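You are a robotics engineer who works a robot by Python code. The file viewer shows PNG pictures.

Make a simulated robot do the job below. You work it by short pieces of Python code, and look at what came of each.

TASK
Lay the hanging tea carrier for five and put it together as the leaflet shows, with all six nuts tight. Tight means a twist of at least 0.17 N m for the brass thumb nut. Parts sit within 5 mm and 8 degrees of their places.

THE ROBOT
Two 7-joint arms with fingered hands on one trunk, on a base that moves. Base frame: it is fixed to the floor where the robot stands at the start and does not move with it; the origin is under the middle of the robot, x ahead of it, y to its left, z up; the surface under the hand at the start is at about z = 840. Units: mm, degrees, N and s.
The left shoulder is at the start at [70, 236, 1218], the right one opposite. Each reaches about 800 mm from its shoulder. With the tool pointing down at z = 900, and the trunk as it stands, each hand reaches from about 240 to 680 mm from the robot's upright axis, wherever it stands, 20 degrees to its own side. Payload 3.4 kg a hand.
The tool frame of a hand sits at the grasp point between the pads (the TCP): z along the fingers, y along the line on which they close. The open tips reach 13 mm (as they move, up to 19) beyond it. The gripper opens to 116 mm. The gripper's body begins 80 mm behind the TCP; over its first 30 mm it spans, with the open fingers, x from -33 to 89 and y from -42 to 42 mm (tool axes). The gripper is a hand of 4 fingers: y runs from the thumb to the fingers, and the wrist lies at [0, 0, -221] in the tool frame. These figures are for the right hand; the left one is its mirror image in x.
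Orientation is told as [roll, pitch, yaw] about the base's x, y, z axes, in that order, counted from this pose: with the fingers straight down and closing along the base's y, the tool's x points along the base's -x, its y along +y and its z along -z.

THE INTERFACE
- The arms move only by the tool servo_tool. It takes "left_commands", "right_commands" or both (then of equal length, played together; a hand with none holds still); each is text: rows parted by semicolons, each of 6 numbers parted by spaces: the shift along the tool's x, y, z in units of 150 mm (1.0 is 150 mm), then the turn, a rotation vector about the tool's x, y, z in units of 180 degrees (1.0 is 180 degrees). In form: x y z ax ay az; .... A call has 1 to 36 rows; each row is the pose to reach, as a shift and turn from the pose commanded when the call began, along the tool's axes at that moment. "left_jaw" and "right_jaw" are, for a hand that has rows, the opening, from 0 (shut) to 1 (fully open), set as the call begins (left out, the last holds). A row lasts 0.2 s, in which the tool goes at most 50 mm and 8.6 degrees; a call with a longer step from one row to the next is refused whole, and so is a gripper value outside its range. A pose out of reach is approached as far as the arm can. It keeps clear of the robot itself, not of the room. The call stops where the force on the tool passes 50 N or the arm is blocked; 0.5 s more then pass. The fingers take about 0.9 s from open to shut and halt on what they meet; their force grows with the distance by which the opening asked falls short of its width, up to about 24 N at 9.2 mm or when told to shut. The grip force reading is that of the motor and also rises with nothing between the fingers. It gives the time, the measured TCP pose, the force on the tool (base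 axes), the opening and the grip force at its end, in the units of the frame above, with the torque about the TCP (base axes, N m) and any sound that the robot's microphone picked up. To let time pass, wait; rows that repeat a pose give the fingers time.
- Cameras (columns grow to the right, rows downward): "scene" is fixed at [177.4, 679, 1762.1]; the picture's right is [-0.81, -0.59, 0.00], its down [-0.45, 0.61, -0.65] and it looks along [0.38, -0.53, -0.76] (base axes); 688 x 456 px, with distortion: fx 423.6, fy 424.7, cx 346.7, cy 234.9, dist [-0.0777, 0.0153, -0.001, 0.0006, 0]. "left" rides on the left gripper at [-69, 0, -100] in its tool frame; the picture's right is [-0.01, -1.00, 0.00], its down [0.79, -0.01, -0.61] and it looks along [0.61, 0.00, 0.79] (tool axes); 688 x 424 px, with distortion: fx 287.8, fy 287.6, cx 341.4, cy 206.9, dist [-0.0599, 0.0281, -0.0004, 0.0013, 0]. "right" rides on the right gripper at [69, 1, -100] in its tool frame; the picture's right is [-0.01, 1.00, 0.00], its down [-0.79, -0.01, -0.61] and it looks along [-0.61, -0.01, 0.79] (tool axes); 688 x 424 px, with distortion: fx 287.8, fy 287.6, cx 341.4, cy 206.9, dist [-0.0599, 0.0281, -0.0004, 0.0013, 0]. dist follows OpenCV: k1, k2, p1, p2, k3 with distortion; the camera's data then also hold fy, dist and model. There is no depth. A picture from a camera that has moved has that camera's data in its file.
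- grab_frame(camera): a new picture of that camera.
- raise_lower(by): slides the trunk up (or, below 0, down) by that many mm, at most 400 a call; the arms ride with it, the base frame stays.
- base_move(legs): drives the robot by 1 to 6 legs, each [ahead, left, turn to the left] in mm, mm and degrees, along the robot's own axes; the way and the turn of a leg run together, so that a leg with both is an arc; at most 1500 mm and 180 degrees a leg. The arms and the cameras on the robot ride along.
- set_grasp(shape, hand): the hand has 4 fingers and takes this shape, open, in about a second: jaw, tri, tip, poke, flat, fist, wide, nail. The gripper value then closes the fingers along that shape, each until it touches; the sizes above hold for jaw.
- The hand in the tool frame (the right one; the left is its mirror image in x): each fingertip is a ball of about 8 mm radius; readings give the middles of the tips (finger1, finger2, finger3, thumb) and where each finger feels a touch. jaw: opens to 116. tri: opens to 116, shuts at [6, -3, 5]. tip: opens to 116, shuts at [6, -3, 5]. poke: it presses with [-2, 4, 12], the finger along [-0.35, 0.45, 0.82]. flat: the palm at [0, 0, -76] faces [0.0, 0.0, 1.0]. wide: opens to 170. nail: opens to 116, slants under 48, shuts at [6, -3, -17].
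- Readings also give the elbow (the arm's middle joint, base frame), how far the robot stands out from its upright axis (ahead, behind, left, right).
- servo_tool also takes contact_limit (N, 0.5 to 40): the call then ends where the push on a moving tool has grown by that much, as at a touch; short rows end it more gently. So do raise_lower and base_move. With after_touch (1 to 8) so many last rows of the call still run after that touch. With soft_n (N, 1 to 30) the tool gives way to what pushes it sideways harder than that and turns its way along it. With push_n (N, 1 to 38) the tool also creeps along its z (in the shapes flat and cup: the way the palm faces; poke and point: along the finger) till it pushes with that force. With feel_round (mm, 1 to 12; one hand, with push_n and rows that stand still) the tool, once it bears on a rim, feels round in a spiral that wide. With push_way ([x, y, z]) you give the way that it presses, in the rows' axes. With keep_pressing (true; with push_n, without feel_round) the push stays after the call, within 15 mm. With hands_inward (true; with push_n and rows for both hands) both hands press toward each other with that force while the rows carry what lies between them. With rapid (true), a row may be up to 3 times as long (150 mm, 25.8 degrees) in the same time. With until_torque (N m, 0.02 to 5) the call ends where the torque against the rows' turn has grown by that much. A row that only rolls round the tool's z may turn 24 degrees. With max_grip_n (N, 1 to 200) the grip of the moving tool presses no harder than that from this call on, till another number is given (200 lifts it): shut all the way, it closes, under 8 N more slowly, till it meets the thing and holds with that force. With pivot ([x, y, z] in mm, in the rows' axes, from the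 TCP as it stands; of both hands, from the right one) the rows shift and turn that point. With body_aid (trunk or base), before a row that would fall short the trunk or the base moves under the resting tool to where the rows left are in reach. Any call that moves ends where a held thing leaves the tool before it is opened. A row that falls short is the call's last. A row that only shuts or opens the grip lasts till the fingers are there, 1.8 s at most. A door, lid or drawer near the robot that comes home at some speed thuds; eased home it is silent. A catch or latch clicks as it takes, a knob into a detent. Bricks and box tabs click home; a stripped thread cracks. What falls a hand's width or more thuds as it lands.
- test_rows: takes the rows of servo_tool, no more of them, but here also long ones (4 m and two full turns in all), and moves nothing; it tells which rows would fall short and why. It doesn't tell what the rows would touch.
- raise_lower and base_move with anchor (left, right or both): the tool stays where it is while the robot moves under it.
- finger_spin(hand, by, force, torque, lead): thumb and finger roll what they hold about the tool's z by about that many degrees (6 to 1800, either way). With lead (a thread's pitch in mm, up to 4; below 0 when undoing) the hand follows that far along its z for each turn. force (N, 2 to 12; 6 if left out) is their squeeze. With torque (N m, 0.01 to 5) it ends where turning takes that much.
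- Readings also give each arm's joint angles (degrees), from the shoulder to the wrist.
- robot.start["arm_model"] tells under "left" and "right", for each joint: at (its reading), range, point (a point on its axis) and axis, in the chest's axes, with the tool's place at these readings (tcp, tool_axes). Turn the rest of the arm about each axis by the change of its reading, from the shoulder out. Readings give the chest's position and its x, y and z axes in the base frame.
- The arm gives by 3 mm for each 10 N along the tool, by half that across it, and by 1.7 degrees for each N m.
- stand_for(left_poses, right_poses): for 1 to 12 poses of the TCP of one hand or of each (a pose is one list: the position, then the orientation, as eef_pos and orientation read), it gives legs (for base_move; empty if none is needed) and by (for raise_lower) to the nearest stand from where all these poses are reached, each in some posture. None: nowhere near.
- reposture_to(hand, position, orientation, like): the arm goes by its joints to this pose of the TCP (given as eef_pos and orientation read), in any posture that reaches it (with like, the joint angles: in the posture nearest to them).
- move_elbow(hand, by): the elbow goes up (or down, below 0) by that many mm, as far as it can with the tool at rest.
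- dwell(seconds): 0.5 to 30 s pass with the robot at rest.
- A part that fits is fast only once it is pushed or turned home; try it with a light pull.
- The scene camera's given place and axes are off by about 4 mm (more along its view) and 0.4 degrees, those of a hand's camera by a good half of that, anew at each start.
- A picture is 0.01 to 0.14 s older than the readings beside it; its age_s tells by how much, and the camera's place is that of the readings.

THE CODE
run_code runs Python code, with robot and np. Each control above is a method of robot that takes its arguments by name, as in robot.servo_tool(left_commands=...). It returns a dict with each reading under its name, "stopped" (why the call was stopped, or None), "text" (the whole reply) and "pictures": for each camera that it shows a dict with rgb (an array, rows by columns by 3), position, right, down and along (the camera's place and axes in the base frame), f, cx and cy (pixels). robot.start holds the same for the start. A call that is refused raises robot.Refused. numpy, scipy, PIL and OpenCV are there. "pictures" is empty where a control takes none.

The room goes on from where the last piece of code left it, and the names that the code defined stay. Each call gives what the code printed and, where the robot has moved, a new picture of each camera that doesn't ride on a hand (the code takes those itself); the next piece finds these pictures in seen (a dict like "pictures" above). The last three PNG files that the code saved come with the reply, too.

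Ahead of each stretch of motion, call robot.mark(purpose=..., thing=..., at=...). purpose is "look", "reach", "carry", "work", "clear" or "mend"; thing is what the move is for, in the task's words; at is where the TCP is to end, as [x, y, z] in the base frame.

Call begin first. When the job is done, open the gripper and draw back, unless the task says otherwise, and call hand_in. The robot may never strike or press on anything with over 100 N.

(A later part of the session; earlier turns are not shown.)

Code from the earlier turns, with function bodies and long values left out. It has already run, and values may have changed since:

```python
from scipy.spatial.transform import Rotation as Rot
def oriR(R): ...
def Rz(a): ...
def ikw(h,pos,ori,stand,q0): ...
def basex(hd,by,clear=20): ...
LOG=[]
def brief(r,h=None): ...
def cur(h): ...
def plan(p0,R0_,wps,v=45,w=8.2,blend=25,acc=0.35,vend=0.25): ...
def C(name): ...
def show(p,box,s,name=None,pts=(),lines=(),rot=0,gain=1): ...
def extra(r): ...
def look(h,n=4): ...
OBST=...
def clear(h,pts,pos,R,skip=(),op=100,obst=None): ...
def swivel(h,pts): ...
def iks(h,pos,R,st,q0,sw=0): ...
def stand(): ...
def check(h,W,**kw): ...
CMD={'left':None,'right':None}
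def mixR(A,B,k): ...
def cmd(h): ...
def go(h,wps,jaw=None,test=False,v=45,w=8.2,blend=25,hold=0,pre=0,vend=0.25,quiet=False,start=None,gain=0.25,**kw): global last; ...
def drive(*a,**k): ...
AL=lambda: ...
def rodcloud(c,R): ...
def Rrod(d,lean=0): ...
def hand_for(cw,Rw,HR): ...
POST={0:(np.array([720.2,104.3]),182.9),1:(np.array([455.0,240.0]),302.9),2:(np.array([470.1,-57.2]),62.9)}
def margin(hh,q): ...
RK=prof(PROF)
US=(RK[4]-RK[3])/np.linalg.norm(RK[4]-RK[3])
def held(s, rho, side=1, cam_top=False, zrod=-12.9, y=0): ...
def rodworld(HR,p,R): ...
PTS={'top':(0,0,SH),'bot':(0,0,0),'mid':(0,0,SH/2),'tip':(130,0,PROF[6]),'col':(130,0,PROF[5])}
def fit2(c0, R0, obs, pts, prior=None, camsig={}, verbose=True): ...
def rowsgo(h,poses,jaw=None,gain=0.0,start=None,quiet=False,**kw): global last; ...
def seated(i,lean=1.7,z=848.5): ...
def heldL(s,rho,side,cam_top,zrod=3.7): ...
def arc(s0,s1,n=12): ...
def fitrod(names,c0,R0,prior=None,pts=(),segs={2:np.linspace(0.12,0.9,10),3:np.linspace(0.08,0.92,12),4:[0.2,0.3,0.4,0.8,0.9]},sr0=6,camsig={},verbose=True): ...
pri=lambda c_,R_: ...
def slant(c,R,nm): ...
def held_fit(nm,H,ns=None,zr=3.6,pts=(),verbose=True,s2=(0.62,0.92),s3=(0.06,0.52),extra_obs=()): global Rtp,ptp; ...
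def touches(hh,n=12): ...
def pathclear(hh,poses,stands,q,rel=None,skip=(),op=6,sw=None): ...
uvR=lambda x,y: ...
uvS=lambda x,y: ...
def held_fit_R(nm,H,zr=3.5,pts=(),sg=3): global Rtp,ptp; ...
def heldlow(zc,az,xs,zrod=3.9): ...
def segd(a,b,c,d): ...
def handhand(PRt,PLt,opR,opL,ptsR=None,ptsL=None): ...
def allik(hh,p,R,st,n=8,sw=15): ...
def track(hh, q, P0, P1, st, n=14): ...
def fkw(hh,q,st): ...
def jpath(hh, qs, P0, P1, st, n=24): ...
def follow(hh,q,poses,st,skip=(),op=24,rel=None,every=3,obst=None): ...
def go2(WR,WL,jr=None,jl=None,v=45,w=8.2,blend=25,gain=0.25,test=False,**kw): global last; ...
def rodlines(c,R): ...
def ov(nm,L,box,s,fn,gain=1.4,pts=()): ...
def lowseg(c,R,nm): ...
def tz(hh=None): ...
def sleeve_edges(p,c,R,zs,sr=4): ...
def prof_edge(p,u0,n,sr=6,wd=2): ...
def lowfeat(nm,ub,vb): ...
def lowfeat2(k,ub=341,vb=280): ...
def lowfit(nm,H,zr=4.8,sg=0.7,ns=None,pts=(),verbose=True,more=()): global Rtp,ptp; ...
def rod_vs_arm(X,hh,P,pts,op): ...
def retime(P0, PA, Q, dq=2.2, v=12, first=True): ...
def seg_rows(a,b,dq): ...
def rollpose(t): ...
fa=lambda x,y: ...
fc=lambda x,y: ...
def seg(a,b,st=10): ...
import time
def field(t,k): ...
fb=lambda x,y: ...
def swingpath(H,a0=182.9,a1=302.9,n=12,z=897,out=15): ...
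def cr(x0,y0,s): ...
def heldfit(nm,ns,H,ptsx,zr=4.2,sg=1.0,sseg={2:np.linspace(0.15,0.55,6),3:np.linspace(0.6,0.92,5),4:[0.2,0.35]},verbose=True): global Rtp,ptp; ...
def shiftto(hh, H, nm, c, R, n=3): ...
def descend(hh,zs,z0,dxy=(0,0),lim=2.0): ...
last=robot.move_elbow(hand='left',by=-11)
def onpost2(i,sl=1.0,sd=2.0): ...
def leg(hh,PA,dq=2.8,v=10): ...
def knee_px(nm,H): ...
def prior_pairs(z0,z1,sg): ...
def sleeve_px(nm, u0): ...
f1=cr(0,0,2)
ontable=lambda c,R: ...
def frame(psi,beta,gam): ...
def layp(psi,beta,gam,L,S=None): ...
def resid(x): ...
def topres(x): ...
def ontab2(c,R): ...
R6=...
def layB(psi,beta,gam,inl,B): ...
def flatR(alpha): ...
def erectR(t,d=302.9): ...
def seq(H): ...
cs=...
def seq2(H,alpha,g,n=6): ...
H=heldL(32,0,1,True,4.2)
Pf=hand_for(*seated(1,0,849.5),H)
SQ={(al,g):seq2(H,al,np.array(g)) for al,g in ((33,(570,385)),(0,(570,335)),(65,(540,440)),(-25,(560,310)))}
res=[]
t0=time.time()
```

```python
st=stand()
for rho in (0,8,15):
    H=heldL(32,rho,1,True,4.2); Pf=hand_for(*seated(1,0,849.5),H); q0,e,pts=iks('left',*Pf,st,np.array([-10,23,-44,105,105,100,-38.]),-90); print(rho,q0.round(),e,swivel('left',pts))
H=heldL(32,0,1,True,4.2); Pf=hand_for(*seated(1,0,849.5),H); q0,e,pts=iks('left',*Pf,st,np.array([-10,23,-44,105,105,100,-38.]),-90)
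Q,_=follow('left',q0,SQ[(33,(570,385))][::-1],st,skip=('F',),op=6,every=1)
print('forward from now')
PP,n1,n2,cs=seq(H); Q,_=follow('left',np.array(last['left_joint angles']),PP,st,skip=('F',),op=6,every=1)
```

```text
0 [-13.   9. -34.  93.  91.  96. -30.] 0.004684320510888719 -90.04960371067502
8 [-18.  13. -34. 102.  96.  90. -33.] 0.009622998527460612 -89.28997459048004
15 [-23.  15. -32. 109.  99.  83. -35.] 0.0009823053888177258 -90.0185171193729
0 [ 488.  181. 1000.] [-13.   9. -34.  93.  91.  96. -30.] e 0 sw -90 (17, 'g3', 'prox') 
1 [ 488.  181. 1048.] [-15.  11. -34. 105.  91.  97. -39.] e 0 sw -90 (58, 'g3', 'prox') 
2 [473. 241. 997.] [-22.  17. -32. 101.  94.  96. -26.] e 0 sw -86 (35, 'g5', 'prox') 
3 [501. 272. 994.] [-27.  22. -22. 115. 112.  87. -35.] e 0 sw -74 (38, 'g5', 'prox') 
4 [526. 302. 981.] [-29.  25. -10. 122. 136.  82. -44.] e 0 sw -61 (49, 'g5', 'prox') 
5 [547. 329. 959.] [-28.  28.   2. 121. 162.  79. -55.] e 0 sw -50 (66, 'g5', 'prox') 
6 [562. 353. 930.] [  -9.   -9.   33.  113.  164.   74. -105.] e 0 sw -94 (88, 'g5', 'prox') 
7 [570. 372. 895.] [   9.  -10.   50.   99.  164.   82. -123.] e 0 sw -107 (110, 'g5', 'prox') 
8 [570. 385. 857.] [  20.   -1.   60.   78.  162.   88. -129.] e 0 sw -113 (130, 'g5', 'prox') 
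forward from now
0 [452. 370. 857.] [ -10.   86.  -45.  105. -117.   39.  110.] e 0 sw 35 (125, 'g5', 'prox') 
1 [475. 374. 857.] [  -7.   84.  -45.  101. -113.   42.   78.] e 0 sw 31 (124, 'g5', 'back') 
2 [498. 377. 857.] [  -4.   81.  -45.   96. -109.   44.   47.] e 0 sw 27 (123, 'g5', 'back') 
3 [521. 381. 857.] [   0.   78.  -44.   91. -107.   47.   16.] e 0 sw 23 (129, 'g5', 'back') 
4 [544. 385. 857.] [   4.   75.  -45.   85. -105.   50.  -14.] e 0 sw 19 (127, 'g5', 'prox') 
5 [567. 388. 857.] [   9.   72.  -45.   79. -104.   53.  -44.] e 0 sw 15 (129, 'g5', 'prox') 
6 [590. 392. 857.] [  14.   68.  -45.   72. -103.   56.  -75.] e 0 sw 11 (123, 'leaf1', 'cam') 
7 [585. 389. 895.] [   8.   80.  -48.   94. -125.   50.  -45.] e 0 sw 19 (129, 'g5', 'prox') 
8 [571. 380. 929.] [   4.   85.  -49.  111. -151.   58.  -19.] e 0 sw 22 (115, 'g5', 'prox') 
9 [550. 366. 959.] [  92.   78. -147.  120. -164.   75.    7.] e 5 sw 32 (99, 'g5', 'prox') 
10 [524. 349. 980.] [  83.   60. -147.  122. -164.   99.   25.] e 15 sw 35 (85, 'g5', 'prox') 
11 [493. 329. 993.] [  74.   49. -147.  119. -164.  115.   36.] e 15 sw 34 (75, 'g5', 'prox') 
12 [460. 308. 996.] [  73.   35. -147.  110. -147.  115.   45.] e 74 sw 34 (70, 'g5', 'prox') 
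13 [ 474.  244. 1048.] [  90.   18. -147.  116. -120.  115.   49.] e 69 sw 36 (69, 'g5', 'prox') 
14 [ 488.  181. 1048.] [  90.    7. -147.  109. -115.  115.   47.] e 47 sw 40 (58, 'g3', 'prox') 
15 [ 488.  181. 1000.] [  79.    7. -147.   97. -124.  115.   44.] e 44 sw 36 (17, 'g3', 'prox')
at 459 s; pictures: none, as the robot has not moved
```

```python
def sleeve_z(R): return 842.2+10.7*np.hypot(R[0,2],R[1,2])
def seq3(H,alpha,cs,n=6):
    R0=flatR(alpha); R1=Rrod(302.9,0); out=[]
    for t in np.linspace(0,1,n+1): R=mixR(R0,R1,t); out.append(hand_for(np.r_[cs,sleeve_z(R)],R,H))
    out.append(hand_for(np.r_[(np.array(cs)+POST[1][0])/2,897],R1,H)); out.append(hand_for(*seated(1,0,897),H)); out.append(hand_for(*seated(1,0,849.5),H)); return out
H=held(32,0,1,True,4.2); Pk=hand_for(np.array([606,318,853.]),flatR(185),H); print(Pk[0])
SQ={(al,cs):seq3(H,al,cs) for al,cs in ((33,(430,360)),(50,(440,330)),(20,(420,380)))}
res=[]; t0=time.time()
for s_ in [(bx,by,hd,cz) for hd in (0,20,40) for by in (250,330,410,490) for bx in (-80,-20,40) for cz in (1250,1310,1370)]:
    for key,PP in SQ.items():
        q,e,pts=ikw('right',*PP[0],s_,np.array([40,9,-41,49,-148,80,-69.]))
        if e>2: continue
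        for sw in (-60,-30,0):
            q0,e,pts=iks('right',*PP[0],s_,q,sw)
            if e>2 or margin('right',q0).min()<8 or abs(swivel('right',pts)-sw)>10: continue
            Qf=[q0]; m=margin('right',q0).min(); dm=999; lo=9999
            for P in PP[1:]:
                qq,e,pts=ikw('right',*P,s_,Qf[-1]); Qf.append(qq); m=min(m,margin('right',qq).min() if e<2 else -1); dm=min(dm,segd(pts[3]*[1,1,0],pts[5]*[1,1,0],np.array([s_[0],s_[1],0.]),np.array([s_[0],s_[1],1.]))); lo=min(lo,pts[3][2])
                if m<5: break
            if m>=5: res.append((round(abs(np.diff(Qf,axis=0)).max(1).sum()),round(m),round(dm),round(lo),key,s_,sw,q0.round().astype(int).tolist(),Qf[6].round().astype(int).tolist(),Qf[-1].round().astype(int).tolist()))
print(round(time.time()-t0),len(res))
for r in sorted([r for r in res if r[1]>9 and r[2]>200],key=lambda r:r[0]-2*min(r[1],25))[:20]: print(r)
```

```text
[449.91 372.55 857.2 ]
71 36
(129, 10, 203, 992, (50, (440, 330)), (-80, 490, 40, 1250), -60, [19, 34, 10, 74, -152, 100, -74], [-20, -13, 75, 113, -76, 66, -131], [-22, 2, 82, 98, -70, 72, -131])
(140, 11, 218, 1057, (50, (440, 330)), (-80, 490, 40, 1310), -60, [19, 32, 8, 64, -153, 90, -77], [-25, -10, 67, 102, -67, 62, -145], [-26, 4, 74, 86, -61, 69, -145])
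(157, 12, 262, 1009, (50, (440, 330)), (-20, 490, 20, 1250), -60, [35, 21, -19, 70, -152, 99, -68], [-37, -1, 39, 121, -69, 46, -137], [-33, 9, 50, 109, -61, 55, -135])
(170, 17, 250, 1026, (50, (440, 330)), (-80, 490, 40, 1250), -30, [20, 53, -15, 74, -126, 89, -62], [-38, -6, 61, 113, -59, 50, -139], [-38, 6, 70, 98, -52, 59, -139])
(161, 11, 215, 1005, (50, (440, 330)), (-80, 410, 40, 1250), -60, [29, 31, -3, 68, -152, 99, -66], [-37, -12, 51, 123, -69, 42, -138], [-36, -3, 63, 112, -60, 51, -136])
(160, 10, 239, 1117, (50, (440, 330)), (-80, 490, 40, 1370), -60, [23, 30, 4, 49, -154, 78, -80], [-26, -5, 61, 87, -58, 61, -159], [-26, 8, 68, 71, -53, 70, -158])
(166, 12, 288, 999, (50, (440, 330)), (-80, 490, 20, 1250), -60, [52, 17, -23, 41, -152, 89, -76], [-27, 7, 36, 113, -74, 43, -132], [-23, 16, 46, 100, -66, 53, -132])
(164, 11, 215, 1065, (33, (430, 360)), (-80, 490, 40, 1310), -60, [19, 33, 10, 63, -153, 90, -62], [-32, -12, 58, 107, -61, 54, -149], [-32, 6, 69, 86, -53, 65, -148])
(175, 11, 271, 1073, (50, (440, 330)), (-20, 490, 20, 1310), -60, [34, 19, -21, 60, -153, 89, -70], [-36, 2, 34, 109, -59, 46, -152], [-33, 12, 44, 97, -52, 54, -150])
(179, 12, 333, 1008, (50, (440, 330)), (40, 490, 0, 1250), -60, [45, 3, -39, 59, -152, 96, -66], [-36, 19, 12, 122, -66, 32, -139], [-31, 24, 24, 112, -58, 43, -138])
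(180, 10, 263, 1070, (50, (440, 330)), (40, 490, 20, 1310), -60, [21, 22, -19, 81, -154, 95, -64], [-47, -3, 34, 114, -52, 49, -160], [-44, 7, 44, 103, -45, 56, -156])
(183, 11, 223, 1070, (50, (440, 330)), (-80, 410, 40, 1310), -60, [29, 28, -4, 58, -153, 88, -69], [-36, -10, 47, 111, -58, 42, -154], [-36, 0, 57, 100, -51, 51, -151])
(183, 11, 216, 1067, (20, (420, 380)), (-80, 490, 40, 1310), -60, [15, 33, 13, 66, -153, 91, -50], [-37, -12, 52, 110, -57, 49, -153], [-36, 7, 65, 86, -48, 62, -151])
(190, 12, 287, 1013, (33, (430, 360)), (-20, 490, 20, 1250), -60, [34, 23, -17, 70, -152, 99, -53], [-44, 4, 30, 125, -62, 35, -143], [-39, 14, 46, 109, -52, 49, -140])
(190, 11, 349, 1007, (50, (440, 330)), (40, 410, 0, 1250), -60, [53, -9, -45, 43, -150, 90, -61], [-29, 42, -15, 126, -145, -7, -56], [-36, 63, -5, 121, -137, -21, -45])
(195, 12, 312, 1015, (33, (430, 360)), (-80, 490, 20, 1250), -60, [52, 18, -22, 40, -152, 89, -61], [-34, 12, 28, 117, -67, 31, -136], [-29, 21, 42, 100, -57, 47, -137])
(200, 12, 380, 1133, (50, (440, 330)), (-20, 410, 20, 1370), -60, [51, 3, -31, 19, -152, 68, -70], [-36, 39, -9, 100, -145, -33, -53], [-42, 51, -5, 94, -142, -43, -42])
(202, 11, 364, 1069, (33, (430, 360)), (40, 490, 0, 1310), -60, [45, 1, -39, 47, -153, 85, -54], [-26, 56, -25, 113, -136, -27, -57], [-26, 71, -22, 101, -139, -42, -36])
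(204, 11, 316, 1067, (50, (440, 330)), (40, 490, 0, 1310), -60, [45, 0, -40, 47, -153, 85, -69], [-32, 15, 10, 110, -59, 38, -154], [-28, 22, 19, 101, -52, 47, -151])
(207, 12, 358, 1129, (33, (430, 360)), (40, 490, 0, 1370), -60, [52, -8, -40, 16, -151, 66, -61], [-18, 50, -35, 99, -144, -34, -51], [-14, 61, -34, 87, -148, -46, -32])
at 459 s; pictures: none, as the robot has not moved
```

```python
pl,Rl=cur('left'); qL=np.array(last['left_joint angles']); st=stand()
obs=[('L89',3,f1(700,420),.7),('L89',3,f1(612,635),.7),('L89',2,f1(625,700),.7),('L89',4,f1(690,300),1),('L89',4,f1(612,135),1)]
pts=[('L89','tip',f1(580,74),2),('L89',(130,0,247.7),f1(647,212),2),('L89',tuple(RK[3]),f1(598,662),1.5)]
c7,R7=fit2(np.array([606,318,853.]),mixR(flatR(185),R6,.3),obs,pts,ontab2); print(R7.round(2))
for k,nm_ in ((2,'corner'),(3,'knee'),(4,'bend'),(5,'tip')): print(nm_,(c7+R7@RK[k]).round(1),(Rl.T@(c7+R7@RK[k]-pl)).round(1))
def kneedown(S,psi,beta,phi=0):
    u,_,dn=frame(psi,beta,0); u0=np.array([130,0,218.])/np.hypot(130,218); k0=np.array([-u0[2],0,u0[0]]); hh_=np.cross([0,0,1],u); hh_/=np.linalg.norm(hh_)
    k=np.cos(np.radians(phi))*dn+np.sin(np.radians(phi))*hh_; R=np.c_[u,k,np.cross(u,k)]@np.c_[u0,k0,np.cross(u0,k0)].T
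    return np.r_[S[:2],sleeve_z(R)],R
def propL(S,psi,beta,gam,L=250,inl=(-6,0,-10)):
    u,R,dn=frame(psi,beta,gam); return np.r_[S[:2],851]+u*L-R@np.array(inl,float),R
for psi,beta,gam in ((123,45,90),(128,48,90),(128,48,110),(128,48,70)):
    Wl=[propL(c7,150,76,90),propL(c7,138,62,(90+gam)/2),propL(c7,psi,beta,gam)]
    pos,rot=plan(pl,Rl,Wl,v=20,w=5); Q,PT_=follow('left',qL,list(zip(pos,rot)),st,every=0)
    cK,RKn=kneedown(c7,psi,beta,10); PGr=hand_for(cK,RKn,held(32,0,1,True,4.4))
    print(psi,beta,gam,Wl[-1][0].round(),Q[-1].round(),round(min(margin('left',q).min() for q in Q)),'right',PGr[0].round(),PGr[1][:,2].round(2))
    for s1 in ((50,320,-20,1365),(60,380,-10,1365),(40,300,0,1365)):
        q=Q[-1]; m=99
        for s_ in arc(st,s1,8): q,e,ptsL=ikw('left',*Wl[-1],s_,q); m=min(m,margin('left',q).min() if e<2 else -1)
        qr,e,ptsR=iks('right',*PGr,s1,np.array([65,45,-125,95,-110,-50,-110.]),25)
        qf,e2,ptsF_=iks('right',*hand_for(*seated(1,0,849.5),held(32,0,1,True,4.4)),s1,qr,25)
        print('    ',s1,q.round(),round(m),'| R',qr.round(),round(e),qf.round(),round(e2),handhand(PGr,Wl[-1],24,0,ptsR,ptsL))
```

```text
rms 0.45 bot [611.4 318.1 854.9] +- [0.9 1.  1.5] z_rod [-57.1  -2.8] dir 93.9 +- [3.1 1.5 0.4] cam [-0.  -0.  -0.1]
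[[-0.06  0.04 -1.  ]
 [ 0.96  0.29 -0.05]
 [ 0.29 -0.96 -0.06]]
corner [590.5 346.6 862.6] [207.4  -8.1 -13.4]
knee [481.6 356.  860.5] [103.6  25.6  -5.7]
bend [385.7 431.6 879.2] [-14.9  -6.7 -18. ]
tip [336.8 429.2 876.2] [-58.7  14.5 -12.7]
123 45 90 [ 514.  469. 1016.] [  10.   73.  -30.   89. -124.  114.   68.] 1 right [535. 422. 956.] [ 0.76  0.64 -0.12]
     (50, 320, -20, 1365) [ 69.  38. -95.  79. -98. 115.  98.] 0 | R [  58.  -21. -144.   50.  -54.  -48. -145.] 0 [  66.   26. -134.   89.  -81.  -58.  -73.] 0 (23, 'dist', 'dist')
     (60, 380, -10, 1365) [  73.    9. -100.   55.  -95.  115.   92.] 0 | R [  64.    2. -139.   74.  -56.  -58. -154.] 0 [  54.   52. -120.   96.  -98.  -55.  -69.] 0 (23, 'dist', 'dist')
     (40, 300, 0, 1365) [  72.    0. -100.   40. -106.  114.   75.] 0 | R [  64.   -3. -140.   69.  -43.  -61. -156.] 0 [  57.   48. -128.  101.  -80.  -66.  -83.] 0 (23, 'dist', 'dist')
128 48 90 [ 496.  466. 1007.] [   4.   76.  -27.   92. -116.  109.   75.] 6 right [523. 419. 949.] [ 0.7   0.7  -0.13]
     (50, 320, -20, 1365) [  63.   42.  -86.   84. -100.  115.  103.] 0 | R [  58.  -18. -144.   51.  -63.  -46. -144.] 0 [  66.   26. -134.   89.  -81.  -58.  -73.] 0 (23, 'dist', 'dist')
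     (60, 380, -10, 1365) [ 68.  13. -93.  62. -98. 115. 100.] 0 | R [  64.    4. -139.   74.  -63.  -55. -153.] 0 [  54.   52. -119.   96.  -98.  -55.  -69.] 0 (23, 'dist', 'dist')
     (40, 300, 0, 1365) [  69.    6.  -94.   50. -106.  114.   84.] 0 | R [  63.    0. -138.   70.  -51.  -58. -158.] 0 [  57.   48. -128.  101.  -80.  -66.  -83.] 0 (23, 'dist', 'dist')
128 48 110 [ 499.  468. 1007.] [  -4.   81.  -28.  107. -130.  104.   85.] 11 right [523. 419. 949.] [ 0.7   0.7  -0.13]
     (50, 320, -20, 1365) [  69.   38. -100.   94. -109.  115.  110.] 0 | R [  58.  -18. -144.   51.  -63.  -46. -144.] 0 [  66.   26. -134.   89.  -81.  -58.  -73.] 0 (22, 'cam', 'prox')
     (60, 380, -10, 1365) [  72.   11. -103.   72. -106.  115.  106.] 0 | R [  64.    4. -139.   74.  -63.  -55. -153.] 0 [  54.   52. -119.   96.  -98.  -55.  -69.] 0 (22, 'cam', 'prox')
     (40, 300, 0, 1365) [  70.    9. -100.   67. -118.  114.   92.] 0 | R [  63.    0. -138.   70.  -51.  -58. -158.] 0 [  57.   48. -128.  101.  -80.  -66.  -83.] 0 (22, 'cam', 'prox')
128 48 70 [ 493.  464. 1007.] [  20.   71.  -38.   71. -105.  115.   66.] 0 right [523. 419. 949.] [ 0.7   0.7  -0.13]
     (50, 320, -20, 1365) [ 58.  42. -78.  72. -89. 115.  98.] 0 | R [  58.  -18. -144.   51.  -63.  -46. -144.] 0 [  66.   26. -134.   89.  -81.  -58.  -73.] 0 (22, 'dist', 'dist')
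     (60, 380, -10, 1365) [ 66.  14. -87.  49. -87. 115.  94.] 0 | R [  64.    4. -139.   74.  -63.  -55. -153.] 0 [  54.   52. -119.   96.  -98.  -55.  -69.] 0 (22, 'dist', 'dist')
     (40, 300, 0, 1365) [ 70.  -7. -98.  11. -91. 115.  66.] 0 | R [  63.    0. -138.   70.  -51.  -58. -158.] 0 [  57.   48. -128.  101.  -80.  -66.  -83.] 0 (22, 'dist', 'dist')
at 459 s; pictures: none, as the robot has not moved
```

```python
HRn=held(32,0,1,True,4.4); Pf=hand_for(*seated(1,0,849.5),HRn)
def hookL(cK,RK_,psi,bh,gam,s=93): u,R,dn=frame(psi,bh,gam); return cK+RK_@(RK[3]+US*s)-R@np.array([19,0,-10.]),R
res=[]; t0=time.time()
for psi,beta in ((128,50),(138,50),(148,50)):
  cK,RKn=kneedown(c7,psi,beta,10); PGr=hand_for(cK,RKn,HRn)
  for bh,gam in ((70,90),(80,90),(70,110)):
    Wl=[hookL(*kneedown(c7,(153+psi)/2,68,55),(157+psi)/2,80,90),hookL(cK,RKn,psi,bh,gam)]
    pos,rot=plan(pl,Rl,Wl,v=40,w=10); Q,PT_=follow('left',qL,list(zip(pos,rot)),st,every=0); m0=min(margin('left',q).min() for q in Q)
    for s1 in [(bx,by,hd,cz) for bx,by,hd in ((50,320,-28),(60,380,-28),(60,380,-10),(80,300,-10),(40,420,-40),(80,340,5)) for cz in (1365,)]:
        q=Q[-1]; m=99
        for s_ in arc(st,s1,5): q,e,ptsL=ikw('left',*Wl[-1],s_,q); m=min(m,margin('left',q).min() if e<2 else -1)
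        qr,e,ptsR=iks('right',*PGr,s1,np.array([65,25,-125,75,-70,-50,-130.]),12); mr=margin('right',qr).min() if e<2 else -1
        qq=qr
        for t in (.33,.66,1): qq,e2,_=ikw('right',PGr[0]+(Pf[0]-PGr[0])*t+[0,0,50*t],mixR(PGr[1],Pf[1],t),s1,qq); mr=min(mr,margin('right',qq).min() if e2<2 else -1)
        res.append((round(min(m0,m,mr)),round(m0),round(m),round(mr),psi,bh,gam,s1,q.round().astype(int).tolist(),qr.round().astype(int).tolist(),qq.round().astype(int).tolist(),handhand(PGr,Wl[-1],24,0,ptsR,ptsL)))
print(time.time()-t0)
for r in sorted(res,key=lambda r:-r[0])[:16]: print(r)
```

```text
6.087238073348999
(11, 33, 11, 11, 128, 80, 90, (60, 380, -28, 1365), [10, 53, -29, 119, -126, 104, 107], [54, -12, -133, 52, -86, -39, -141], [75, 30, -133, 94, -89, -51, -64], (15, 'dist', 'dist'))
(9, 31, 9, 17, 138, 80, 90, (60, 380, -28, 1365), [10, 50, -32, 121, -127, 106, 121], [55, -6, -129, 53, -112, -38, -122], [70, 34, -126, 94, -94, -46, -63], (15, 'dist', 'dist'))
(8, 26, 8, 19, 148, 80, 90, (60, 380, -28, 1365), [12, 46, -35, 122, -128, 107, 134], [54, -4, -125, 47, -139, -44, -102], [61, 38, -114, 94, -104, -38, -62], (15, 'dist', 'dist'))
(7, 26, 15, 7, 148, 80, 90, (50, 320, -28, 1365), [1, 58, -25, 125, -123, 100, 129], [51, -16, -130, 36, -133, -43, -101], [56, 31, -110, 94, -94, -35, -74], (15, 'dist', 'dist'))
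(5, 31, 5, 15, 138, 80, 90, (80, 300, -10, 1365), [20, 41, -40, 115, -133, 110, 106], [57, 2, -132, 71, -75, -46, -155], [65, 46, -130, 112, -78, -60, -89], (15, 'dist', 'dist'))
(5, 29, 5, 7, 148, 70, 90, (50, 320, -28, 1365), [10, 52, -29, 117, -118, 110, 128], [51, -16, -130, 36, -133, -43, -101], [56, 31, -110, 94, -94, -35, -74], (16, 'dist', 'dist'))
(4, 32, 4, 4, 138, 70, 90, (50, 320, -28, 1365), [8, 55, -27, 116, -120, 111, 114], [51, -19, -134, 40, -107, -38, -120], [66, 27, -122, 94, -86, -43, -74], (16, 'dist', 'dist'))
(4, 31, 18, 4, 138, 80, 90, (50, 320, -28, 1365), [-1, 63, -22, 124, -121, 97, 116], [51, -19, -134, 40, -107, -38, -120], [66, 27, -122, 94, -86, -43, -74], (15, 'dist', 'dist'))
(4, 26, 4, 19, 148, 80, 90, (80, 300, -10, 1365), [20, 38, -42, 117, -133, 111, 120], [57, 9, -128, 71, -100, -40, -140], [59, 49, -123, 112, -81, -55, -90], (15, 'dist', 'dist'))
(3, 33, 3, 11, 128, 80, 90, (60, 380, -10, 1365), [30, 28, -45, 101, -138, 112, 95], [58, 8, -130, 73, -70, -49, -159], [72, 54, -136, 107, -89, -57, -73], (15, 'dist', 'dist'))
(2, 33, 3, 2, 128, 80, 90, (80, 340, 5, 1365), [36, 17, -53, 93, -142, 112, 86], [57, 17, -132, 85, -59, -63, -170], [66, 66, -140, 119, -86, -71, -85], (15, 'dist', 'dist'))
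(2, 31, 2, 19, 138, 80, 90, (60, 380, -10, 1365), [30, 26, -48, 103, -137, 113, 109], [56, 16, -124, 74, -94, -41, -146], [67, 57, -128, 107, -92, -54, -73], (15, 'dist', 'dist'))
(2, 31, 2, 8, 138, 80, 90, (80, 340, 5, 1365), [35, 16, -55, 96, -140, 113, 100], [55, 26, -127, 87, -77, -53, -164], [59, 69, -132, 119, -88, -67, -85], (15, 'dist', 'dist'))
(2, 26, 2, 28, 148, 80, 90, (60, 380, -10, 1365), [29, 23, -49, 104, -137, 113, 123], [55, 22, -119, 72, -123, -39, -124], [58, 60, -117, 107, -96, -48, -73], (15, 'dist', 'dist'))
(1, 26, 1, 22, 148, 80, 90, (80, 340, 5, 1365), [34, 13, -57, 98, -139, 114, 114], [52, 35, -120, 87, -101, -42, -150], [50, 71, -122, 119, -91, -64, -85], (15, 'dist', 'dist'))
(0, 34, 5, 0, 128, 70, 90, (50, 320, -28, 1365), [8, 57, -25, 114, -122, 110, 100], [46, -23, -130, 36, -92, -35, -136], [66, 27, -122, 94, -86, -44, -74], (16, 'dist', 'dist'))
at 459 s; pictures: none, as the robot has not moved
```

```python
H=held(32,0,1,True,4.2)
SQ={(al,cs):seq3(H,al,cs) for al,cs in ((33,(430,360)),(50,(440,325)),(65,(450,310)),(80,(470,305)))}
for k,PP in SQ.items(): print(k,PP[0][0].round(),rodworld(H,*PP[0])[0].round(),(rodworld(H,*PP[0])[0]+flatR(k[0])@RK[5]).round())
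res=[]; t0=time.time()
for s_ in [(bx,by,hd,cz) for hd in (-20,0,20,40) for by in (220,300,380,460) for bx in (10,80) for cz in (1250,1310,1370)]:
    for key,PP in SQ.items():
        q,e,pts=ikw('right',*PP[0],s_,np.array([65,27,-106,69,77,-57,-160.]))
        if e>2: continue
        for sw in (-30,0,20):
            q0,e,pts=iks('right',*PP[0],s_,q,sw)
            if e>2 or margin('right',q0).min()<8 or abs(swivel('right',pts)-sw)>10: continue
            Qf=[q0]; m=margin('right',q0).min(); dm=999; lo=9999
            for P in PP[1:]:
                qq,e,pts=ikw('right',*P,s_,Qf[-1]); Qf.append(qq); m=min(m,margin('right',qq).min() if e<2 else -1); dm=min(dm,segd(pts[3]*[1,1,0],pts[5]*[1,1,0],np.array([s_[0],s_[1],0.]),np.array([s_[0],s_[1],1.]))); lo=min(lo,pts[3][2])
                if m<5: break
            if m>=5: res.append((round(abs(np.diff(Qf,axis=0)).max(1).sum()),round(m),round(dm),round(lo),key,s_,sw,q0.round().astype(int).tolist(),Qf[6].round().astype(int).tolist(),Qf[-1].round().astype(int).tolist()))
print(round(time.time()-t0),len(res))
for r in sorted([r for r in res if r[1]>9 and r[2]>200],key=lambda r:r[0]-3*min(r[1],25))[:20]: print(r)
```

```text
(33, (430, 360)) [593. 385. 857.] [430. 360. 853.] [725. 396. 853.]
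(50, (440, 325)) [589. 397. 857.] [440. 325. 853.] [711. 446. 853.]
(65, (450, 310)) [575. 418. 857.] [450. 310. 853.] [681. 497. 853.]
(80, (470, 305)) [563. 442. 857.] [470. 305. 853.] [644. 545. 853.]
26 0
at 459 s; pictures: none, as the robot has not moved
```

```python
for s_,key in (((80,380,20,1365),(33,(430,360))),((80,380,20,1365),(65,(450,310))),((60,420,0,1310),(65,(450,310)))):
    PP=SQ[key]; Hb=held(32,0,1,False,4.2); PPb=seq3(Hb,*key)
    q0,e,pts=iks('right',*PPb[0],s_,np.array([65,27,-106,69,77,-57,-11.]),10); print(s_,key,q0.round(),round(e))
    Q,_=follow('right',q0,PPb,s_,skip=('F',),op=6,every=1)
```

```text
(80, 380, 20, 1365) (33, (430, 360)) [  65.   28. -106.   69.   77.  -57.  -12.] 0
0 [593. 385. 857.] [  65.   28. -106.   69.   77.  -57.  -12.] e 0 sw 9 (108, 'P2', 'elbow') 
1 [588. 382. 896.] [  69.   41. -110.   93.   55.  -49.   10.] e 0 sw 10 (108, 'P2', 'elbow') 
2 [575. 373. 930.] [  67.   52. -111.  111.   26.  -49.   29.] e 0 sw 8 (105, 'P2', 'fore') 
3 [554. 359. 959.] [  58.   61. -109.  122.   -5.  -52.   46.] e 0 sw 5 (93, 'g5', 'prox') 
4 [527. 342. 980.] [  47.   66. -110.  126.  -38.  -58.   62.] e 0 sw 6 (78, 'g5', 'prox') 
5 [496. 322. 992.] [  38.   65. -114.  122.  -66.  -69.   76.] e 0 sw 14 (68, 'g5', 'prox') 
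6 [463. 301. 993.] [  29.   59. -116.  111.  -85.  -86.   85.] e 0 sw 34 (62, 'g5', 'prox') 
7 [ 476.  241. 1048.] [  34.   78. -119.  122.  -92.  -81.   91.] e 0 sw 69 (67, 'g5', 'prox') 
8 [ 488.  181. 1048.] [  35.   86. -121.  118.  -97.  -80.  103.] e 0 sw 79 (58, 'g3', 'prox') 
9 [ 488.  181. 1000.] [  33.   76. -122.  107.  -94.  -86.  104.] e 0 sw 85 (17, 'g3', 'prox') 
(80, 380, 20, 1365) (65, (450, 310)) [  66.   23. -109.   68.   77.  -57.  -39.] 0
0 [575. 418. 857.] [  66.   23. -109.   68.   77.  -57.  -39.] e 0 sw 9 (122, 'P2', 'elbow') 
1 [578. 403. 899.] [  70.   39. -111.   93.   58.  -47.  -18.] e 0 sw 11 (111, 'P2', 'elbow') 
2 [573. 381. 937.] [  67.   54. -110.  110.   31.  -42.    2.] e 0 sw 9 (103, 'P2', 'fore') 
3 [559. 352. 967.] [  55.   67. -104.  122.   -3.  -39.   25.] e 0 sw 8 (83, 'g5', 'prox') 
4 [539. 319. 987.] [ 39.  75. -99. 126. -45. -42.  56.] e 0 sw 15 (57, 'g5', 'prox') 
5 [513. 284. 996.] [  28.   76. -101.  121.  -76.  -58.   81.] e 0 sw 33 (36, 'g5', 'prox') 
6 [483. 251. 993.] [  20.   69. -104.  109.  -92.  -80.   94.] e 0 sw 60 (29, 'g5', 'prox') 
7 [ 486.  216. 1048.] [  22.   83. -105.  121.  -95.  -78.   97.] e 0 sw 70 (60, 'g5', 'prox') 
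8 [ 488.  181. 1048.] [  21.   87. -106.  118.  -98.  -80.  103.] e 0 sw 78 (58, 'g3', 'prox') 
9 [ 488.  181. 1000.] [  20.   77. -107.  107.  -97.  -83.  105.] e 0 sw 81 (17, 'g3', 'prox') 
(60, 420, 0, 1310) (65, (450, 310)) [  71.   -3. -110.   46.   90.  -63.  -61.] 0
0 [575. 418. 857.] [  71.   -3. -110.   46.   90.  -63.  -61.] e 0 sw 10 (145, 'leaf1', 'prox') 
1 [578. 403. 899.] [  79.   17. -112.   77.   79.  -49.  -41.] e 0 sw 12 (135, 'P2', 'elbow') 
2 [573. 381. 937.] [  82.   32. -113.   98.   59.  -38.  -21.] e 0 sw 12 (111, 'g5', 'prox') 
3 [559. 352. 967.] [  75.   48. -108.  112.   29.  -31.   -2.] e 0 sw 6 (83, 'g5', 'prox') 
4 [539. 319. 987.] [ 53.  62. -92. 120.  -7. -24.  20.] e 0 sw -1 (57, 'g5', 'prox') 
5 [513. 284. 996.] [ 15.  67. -63. 121. -66. -21.  65.] e 0 sw -5 (36, 'g5', 'prox') 
6 [483. 251. 993.] [   3.   67.  -62.  114. -107.  -40.  102.] e 0 sw 5 (29, 'g5', 'prox') 
7 [ 486.  216. 1048.] [   3.   81.  -59.  124. -102.  -41.  106.] e 0 sw 18 (60, 'g5', 'prox') 
8 [ 488.  181. 1048.] [   3.   85.  -59.  120. -107.  -45.  115.] e 0 sw 26 (58, 'g3', 'prox') 
9 [ 488.  181. 1000.] [   2.   77.  -61.  111. -114.  -45.  118.] e 0 sw 24 (17, 'g3', 'prox')
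at 459 s; pictures: none, as the robot has not moved
```

```python
pl,Rl=cmd('left'); st=stand()
WL=(np.r_[st[:2],0]+Rz(st[2])@[170,440,1040],Rl)
W=[(pl+[0,0,70],Rl),WL]; print(WL[0]); check('left',W)
robot.mark(purpose='clear',thing='carrier arm laid on the table',at=WL[0].round().tolist())
rowsgo('left',[(pl+[0,0,-1.5],Rl)],jaw=14,max_grip_n=15)
go('left',W,jaw=46,pre=2,v=42)
a=look('left'); s_=look('scene'); print(a,s_)
show(C(a),(0,0,688,424),2,'a.png',gain=1.3)
```

```text
[ 379.27  410.79 1040.  ]
t 460.0 stopped None base [22.6, 102.1, -28.0] chest z 1365.0
left [396.3, 420.5, 858.5] [0.0, -3.1, 157.2] F [0.4, -0.1, -0.8] T [0.02, 0.0, -0.03] w 10.2 g 0.0 q [-15.3, 95.0, -53.7, 109.8, -119.1, 27.5, 130.5]
  err [ 0.89  0.85 -0.19]
t 463.7 stopped None base [22.6, 102.1, -28.0] chest z 1365.2
left [380.1, 410.7, 1039.8] [0.0, -3.1, 157.1] F [0.2, 0.8, -0.7] T [-0.04, 0.01, -0.03] w 46.2 g 0.1 q [-3.4, 138.9, -61.7, 139.6, -80.7, 17.9, 107.4]
  err [ 0.83 -0.09 -0.2 ]
L90 S53
at 464 s; pictures: scene, a.png
```

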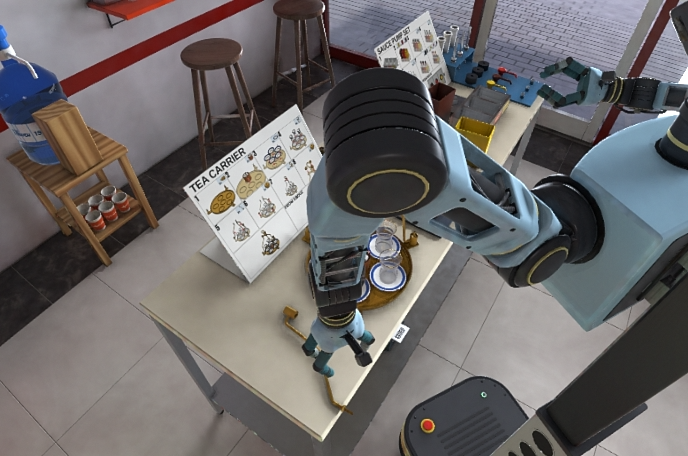

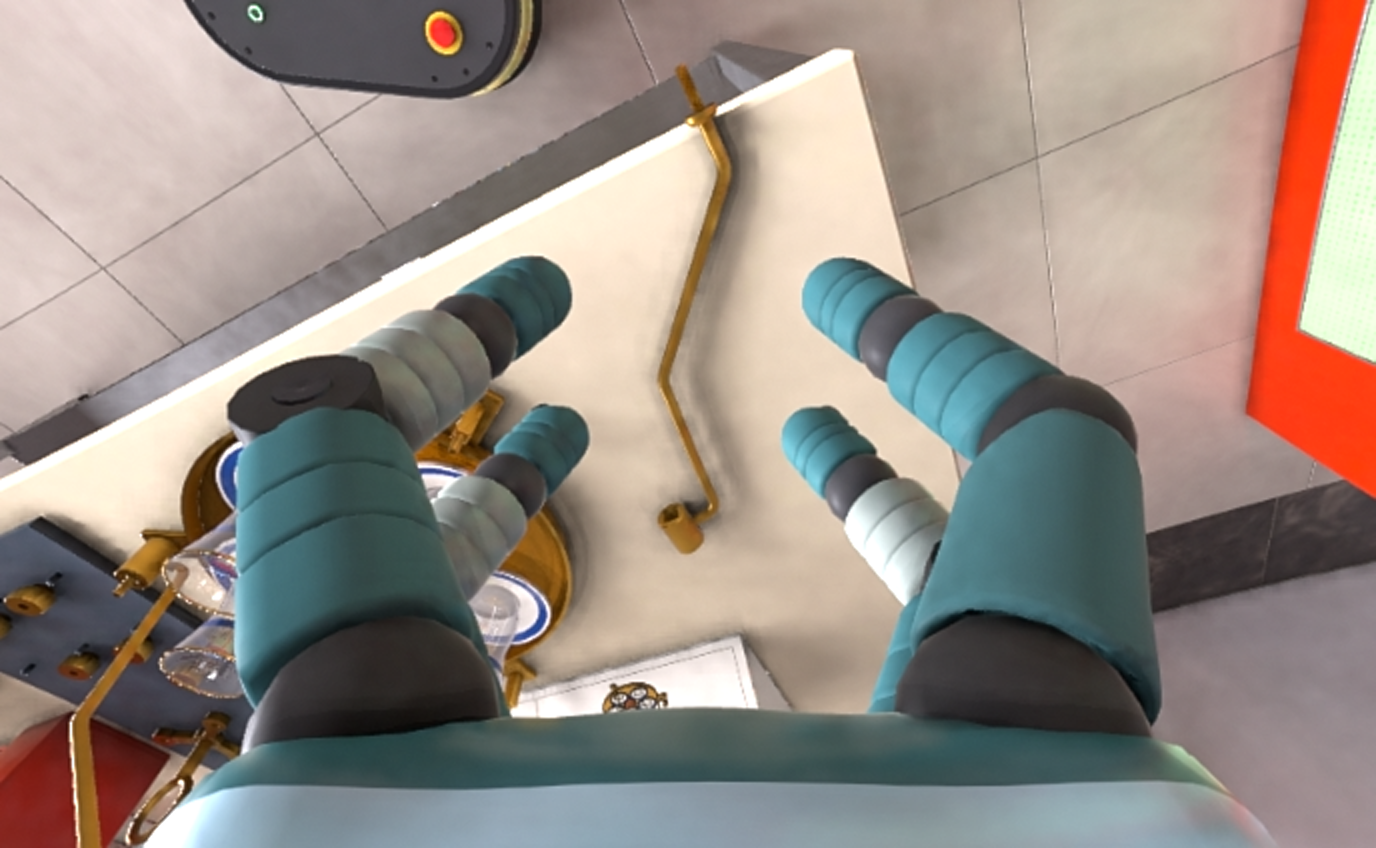

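```python
pts=[('L90','top',f1(672,514),.7),('L90','col',f1(702,116),.7),('L90','tip',f1(682,68),.7),('S53','mid',np.array([290.5,312.5]),.6)]
obs=[('L90',2,f1(690,447),.5),('L90',3,f1(690,285),.5)]
cL,RL_=fit2(np.array([612,320,853.]),flatR(183),obs,pts,ontab2)
cL,RL_=fitrod(['L90','S53'],cL,RL_,prior=ontab2,pts=pts,sr0=3); print(RL_.round(3))
for k,nm_ in ((2,'corner'),(3,'knee'),(4,'bend'),(5,'tip')): print(nm_,(cL+RL_@RK[k]).round(1))
OBST['F']=rodcloud(cL,RL_)
ov('L90',rodlines(cL,RL_),(300,20,400,290),5,'a.png',gain=1.1); ov('S53',rodlines(cL,RL_),(270,295,370,425),8,'c.png',gain=1.1)
SR=(78,385,18,1365); st=stand(); qL=np.array(last['left_joint angles']); qR=np.array(last['right_joint angles'])
for s_ in arc(st,SR,6):
    out=[]
    for hh,q in (('left',qL),('right',qR)):
        p,R,pts_=fkw(hh,q,s_); out.append((p.round().tolist(),pts_[3].round().tolist(),clear(hh,pts_,p,R,op=40)[0]))
    print(np.round(s_),round(basex(s_[2],s_[1])-s_[0]),out)
```

```text
rms 0.61 bot [611.  322.3 852.6] +- [0.8 1.3 4.3] z_rod [-57.1  -4.8] dir 94.8 +- [14.9  8.   0.3] cam [-0.   0.   0.1  0.  -0.   0. ]
rms 1.06 bot [610.4 322.1 854.8] +- [0.6 0.9 3. ] z_rod [-56.9  -4.7] dir 94.8 +- [8.9 5.  0.8] cam [-0.1  0.   0.1  0.1 -0.   0.1]
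{'L90': 16, 'S53': 8} tip [334.5 429.9 834.7] collar [355.6 431.6 836.5]
[[-0.08  0.08 -0.99]
 [ 1.    0.02 -0.08]
 [ 0.01 -1.   -0.08]]
corner [589.  351.2 853.7]
knee [480.2 357.8 845. ]
bend [383.1 433.9 838.8]
tip [334.5 429.9 834.7]
[  23.  102.  -28. 1365.] 82 [([379.0, 409.0, 1041.0], [309.0, 441.0, 1554.0], (186, 'F', 'dist')), ([327.0, -350.0, 1263.0], [-164.0, -378.0, 1357.0], (293, 'yellow', 'dist'))]
[  52.  154.  -19. 1365.] 59 [([355.0, 514.0, 1041.0], [281.0, 534.0, 1554.0], (190, 'F', 'dist')), ([424.0, -244.0, 1263.0], [-56.0, -350.0, 1357.0], (294, 'yellow', 'back'))]
[  72.  209.  -10. 1365.] 47 [([314.0, 613.0, 1041.0], [237.0, 621.0, 1554.0], (236, 'F', 'dist')), ([504.0, -124.0, 1263.0], [46.0, -305.0, 1357.0], (207, 'P2', 'dist'))]
[  84.  267.   -0. 1365.] 48 [([257.0, 705.0, 1041.0], [181.0, 701.0, 1554.0], (311, 'F', 'dist')), ([563.0, 8.0, 1263.0], [140.0, -245.0, 1357.0], (114, 'P2', 'prox'))]
[  86.  326.    9. 1365.] 37 [([187.0, 786.0, 1041.0], [112.0, 770.0, 1554.0], (397, 'F', 'dist')), ([600.0, 147.0, 1263.0], [223.0, -170.0, 1357.0], (106, 'P2', 'palm'))]
[  78.  385.   18. 1365.] 29 [([105.0, 855.0, 1041.0], [33.0, 827.0, 1554.0], (484, 'F', 'prox')), ([615.0, 290.0, 1263.0], [293.0, -83.0, 1357.0], (96, 'P2', 'wrist'))]
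at 464 s; pictures: a.png, c.png
```

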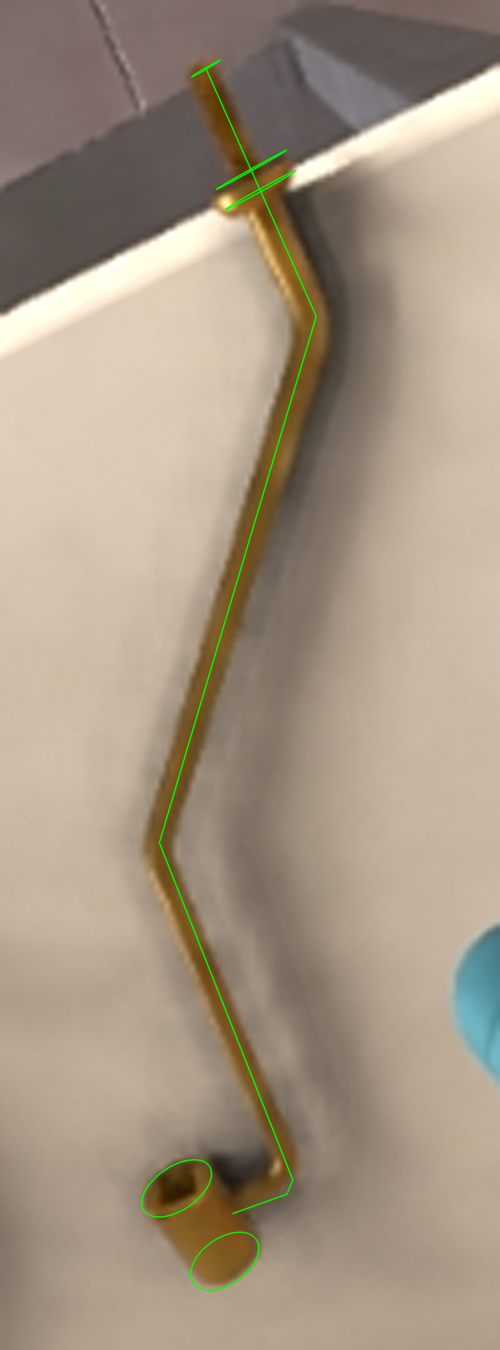

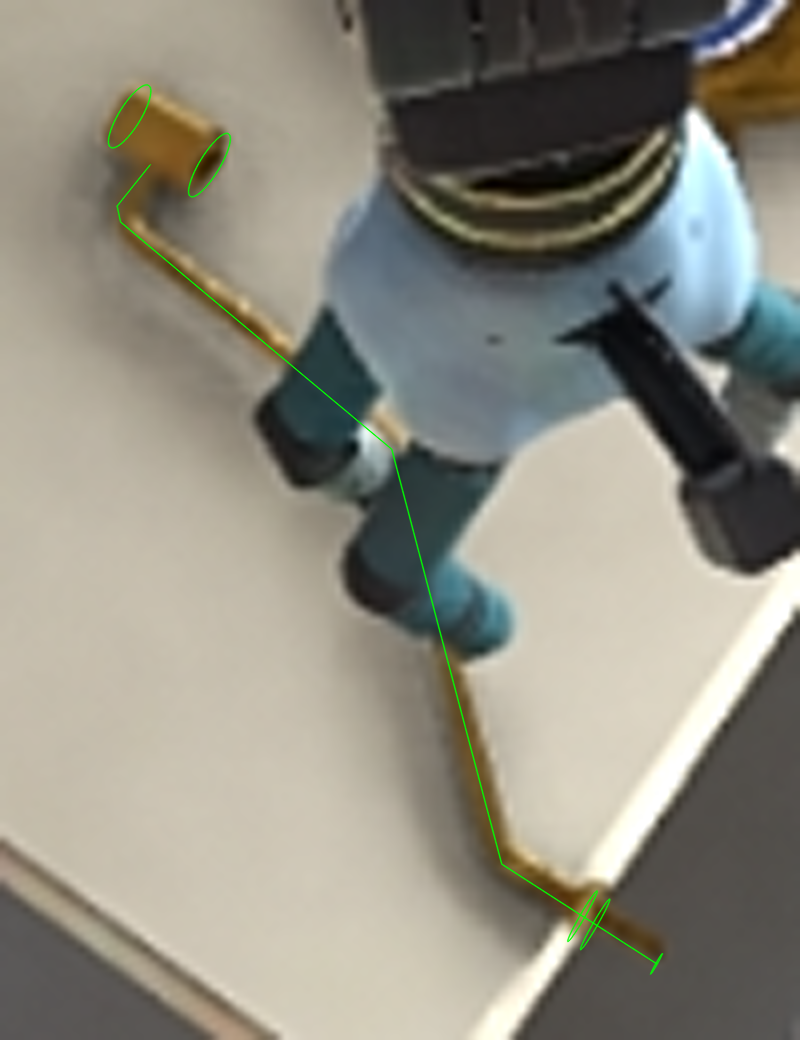

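```python
onflat=lambda c,R:ontab2(c,R)+[((c+R@PTS['col'])[2]-848)/1.5,((c+R@RK[3])[2]-849)/2]
cL,RL_=fitrod(['L90','S53'],cL,flatR(185),prior=onflat,pts=pts,sr0=3); OBST['F']=rodcloud(cL,RL_)
HRf=held(32,0,1,False,4.2); PG=hand_for(cL,RL_,HRf); print(PG[0])
robot.mark(purpose='mend',thing='carrier arm lying on the table: pick it up again',at=PG[0].round().tolist())
drive(*SR[:3]); st=stand(); qR=np.array(last['right_joint angles'])
for dz in (120,180):
    Pp=(PG[0]+[0,0,dz],PG[1]); q1,e,pts_=iks('right',*Pp,st,np.array([76,30,-130,101,63,-49,-126.]),10); print(dz,q1.round(),e)
    for t in np.linspace(0,1,9):
        p,R,pts_=fkw('right',qR+(q1-qR)*t,st); print('   ',p.round(),R[:,2].round(2),clear('right',pts_,p,R,op=28)[0])
    Q,_=follow('right',q1,[(PG[0]+[0,0,z],PG[1]) for z in (80,40,0)],st,skip=('F',),every=1)
```

```text
rms 1.35 bot [610.2 321.9 852.6] +- [0.7 1.1 2.5] z_rod [-57.1  -4.6] dir 94.6 +- [7.3 3.6 0.4] cam [-0.1  0.5  0.2  0.1 -0.5  0.1]
{'L90': 13, 'S53': 8} tip [333.7 430.1 845.3] collar [354.9 431.8 845.5]
[454.45 377.72 852.91]
leg [ 31.37 294.5 ] 46.0
t 466.5 stopped None base [74.0, 386.9, 19.9] chest z 1365.8
left [86.9, 858.8, 1041.0] [0.0, -3.0, -155.1] F [0.0, -0.3, 0.9] T [-0.01, -0.01, 0.04] w 46.2 g 0.1 q [-3.4, 138.9, -61.7, 139.6, -80.7, 17.9, 107.5]
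right [616.4, 309.3, 1261.8] [88.0, 46.6, -21.4] F [0.5, 0.3, -0.4] T [-0.02, 0.01, 0.01] w 27.4 g 0.0 q [89.4, 97.7, -107.9, 118.9, -163.6, -31.1, -73.4]
120 [  83.   41. -116.  118.   70.  -68. -130.] 0.0019391773519084313
    [ 613.  310. 1264.] [ 0.34  0.94 -0.02] (100, 'P2', 'wrist')
    [ 621.  342. 1307.] [0.34 0.91 0.21] (105, 'P2', 'wrist')
    [ 649.  357. 1330.] [0.47 0.81 0.36] (118, 'P2', 'wrist')
    [ 688.  363. 1317.] [0.67 0.66 0.35] (134, 'P2', 'fore')
    [ 718.  369. 1263.] [0.84 0.52 0.15] (143, 'P2', 'fore')
    [ 717.  377. 1178.] [ 0.9   0.39 -0.19] (151, 'P2', 'fore')
    [ 671.  385. 1083.] [ 0.77  0.27 -0.58] (159, 'P2', 'fore')
    [ 578.  387. 1007.] [ 0.45  0.14 -0.88] (132, 'F', 'dist')
    [454. 378. 973.] [ 0.01 -0.04 -1.  ] (111, 'F', 'dist')
0 [454. 378. 933.] [  79.   38. -118.  112.   66.  -64. -130.] e 0 sw 11 (137, 'g5', 'prox') 
1 [454. 378. 893.] [  74.   35. -120.  106.   63.  -60. -130.] e 0 sw 12 (123, 'g5', 'cam') 
2 [454. 378. 853.] [  69.   32. -121.   98.   61.  -56. -130.] e 0 sw 12 (111, 'g5', 'cam') 
180 [  91.   44. -113.  124.   77.  -73. -130.] 0.001464055722586675
    [ 613.  310. 1264.] [ 0.34  0.94 -0.02] (100, 'P2', 'wrist')
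    [ 618.  343. 1322.] [0.34 0.91 0.25] (112, 'P2', 'wrist')
    [ 645.  354. 1358.] [0.46 0.78 0.42] (131, 'P2', 'wrist')
    [ 686.  357. 1357.] [0.66 0.62 0.42] (151, 'P2', 'fore')
    [ 719.  362. 1310.] [0.85 0.47 0.22] (163, 'P2', 'fore')
    [ 720.  373. 1229.] [ 0.92  0.36 -0.14] (174, 'P2', 'fore')
    [ 674.  385. 1137.] [ 0.8   0.26 -0.55] (184, 'P2', 'fore')
    [ 580.  389. 1063.] [ 0.47  0.14 -0.87] (183, 'P2', 'elbow')
    [ 454.  378. 1033.] [ 0.01 -0.04 -1.  ] (171, 'F', 'dist')
0 [454. 378. 933.] [  80.   38. -120.  112.   66.  -63. -129.] e 0 sw 12 (137, 'g5', 'prox') 
1 [454. 378. 893.] [  75.   35. -121.  106.   63.  -59. -129.] e 0 sw 13 (123, 'g5', 'cam') 
2 [454. 378. 853.] [  70.   31. -122.   98.   61.  -55. -130.] e 0 sw 14 (111, 'g5', 'cam')
at 466 s; pictures: scene
```

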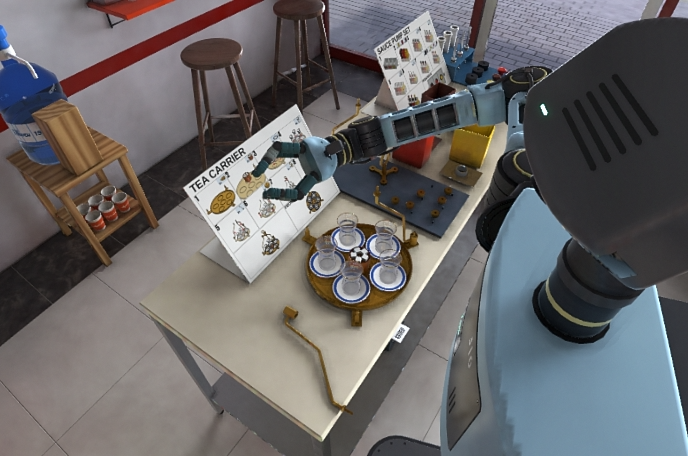

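```python
h='right'; Pp=(PG[0]+[0,0,90],PG[1]); q1,e,pts_=iks('right',*Pp,st,np.array([76,30,-130,101,63,-49,-126.]),10)
last=robot.reposture_to(hand='right',position=[float(x) for x in Pp[0]],orientation=[float(x) for x in oriR(Pp[1])],like=[float(x) for x in q1]); LOG.append(last['text']); brief(last,'right'); extra(last); CMD['right']=None
a=look('right'); s_=look('scene'); print(a,s_)
cL,RL_=fitrod([a,'L90','S53'],cL,RL_,prior=onflat,pts=pts,sr0=5); slant(cL,RL_,a)
for k,nm_ in ((2,'corner'),(3,'knee'),(4,'bend'),(5,'tip')): print(nm_,(cL+RL_@RK[k]).round(1))
ov(a,rodlines(cL,RL_),(0,0,688,424),2,'a.png',gain=1.1)
```

```text
t 470.5 stopped None base [74.0, 387.0, 19.9] chest z 1367.7
right [453.9, 379.2, 943.5] [1.3, 1.7, 141.7] F [-0.2, -0.8, 1.2] T [0.0, 0.02, -0.01] w 27.5 g 0.2 q [76.5, 40.5, -114.5, 113.9, 64.7, -67.0, -130.5]
R80 S54
rms 1.17 bot [609.8 321.  852.3] +- [0.5 0.6 0.9] z_rod [-57.1  -4.4] dir 94.4 +- [2.5 1.2 0.2] cam [-0.2 -0.   0.2  0.1  0.7  0.   0.1 -0.6  0.1]
{'R80': 20, 'L90': 16, 'S53': 8} tip [333.7 430.1 843.7] collar [354.9 431.7 843.7]
slant in tool [array([-19. ,  -1.9,  95.2]), array([19. , -1.9, 94.6])] s 29.8
corner [588.5 350.2 850.2]
knee [479.4 357.4 849.2]
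bend [382.6 433.8 843.7]
tip [333.7 430.1 843.7]
at 471 s; pictures: scene, a.png
```

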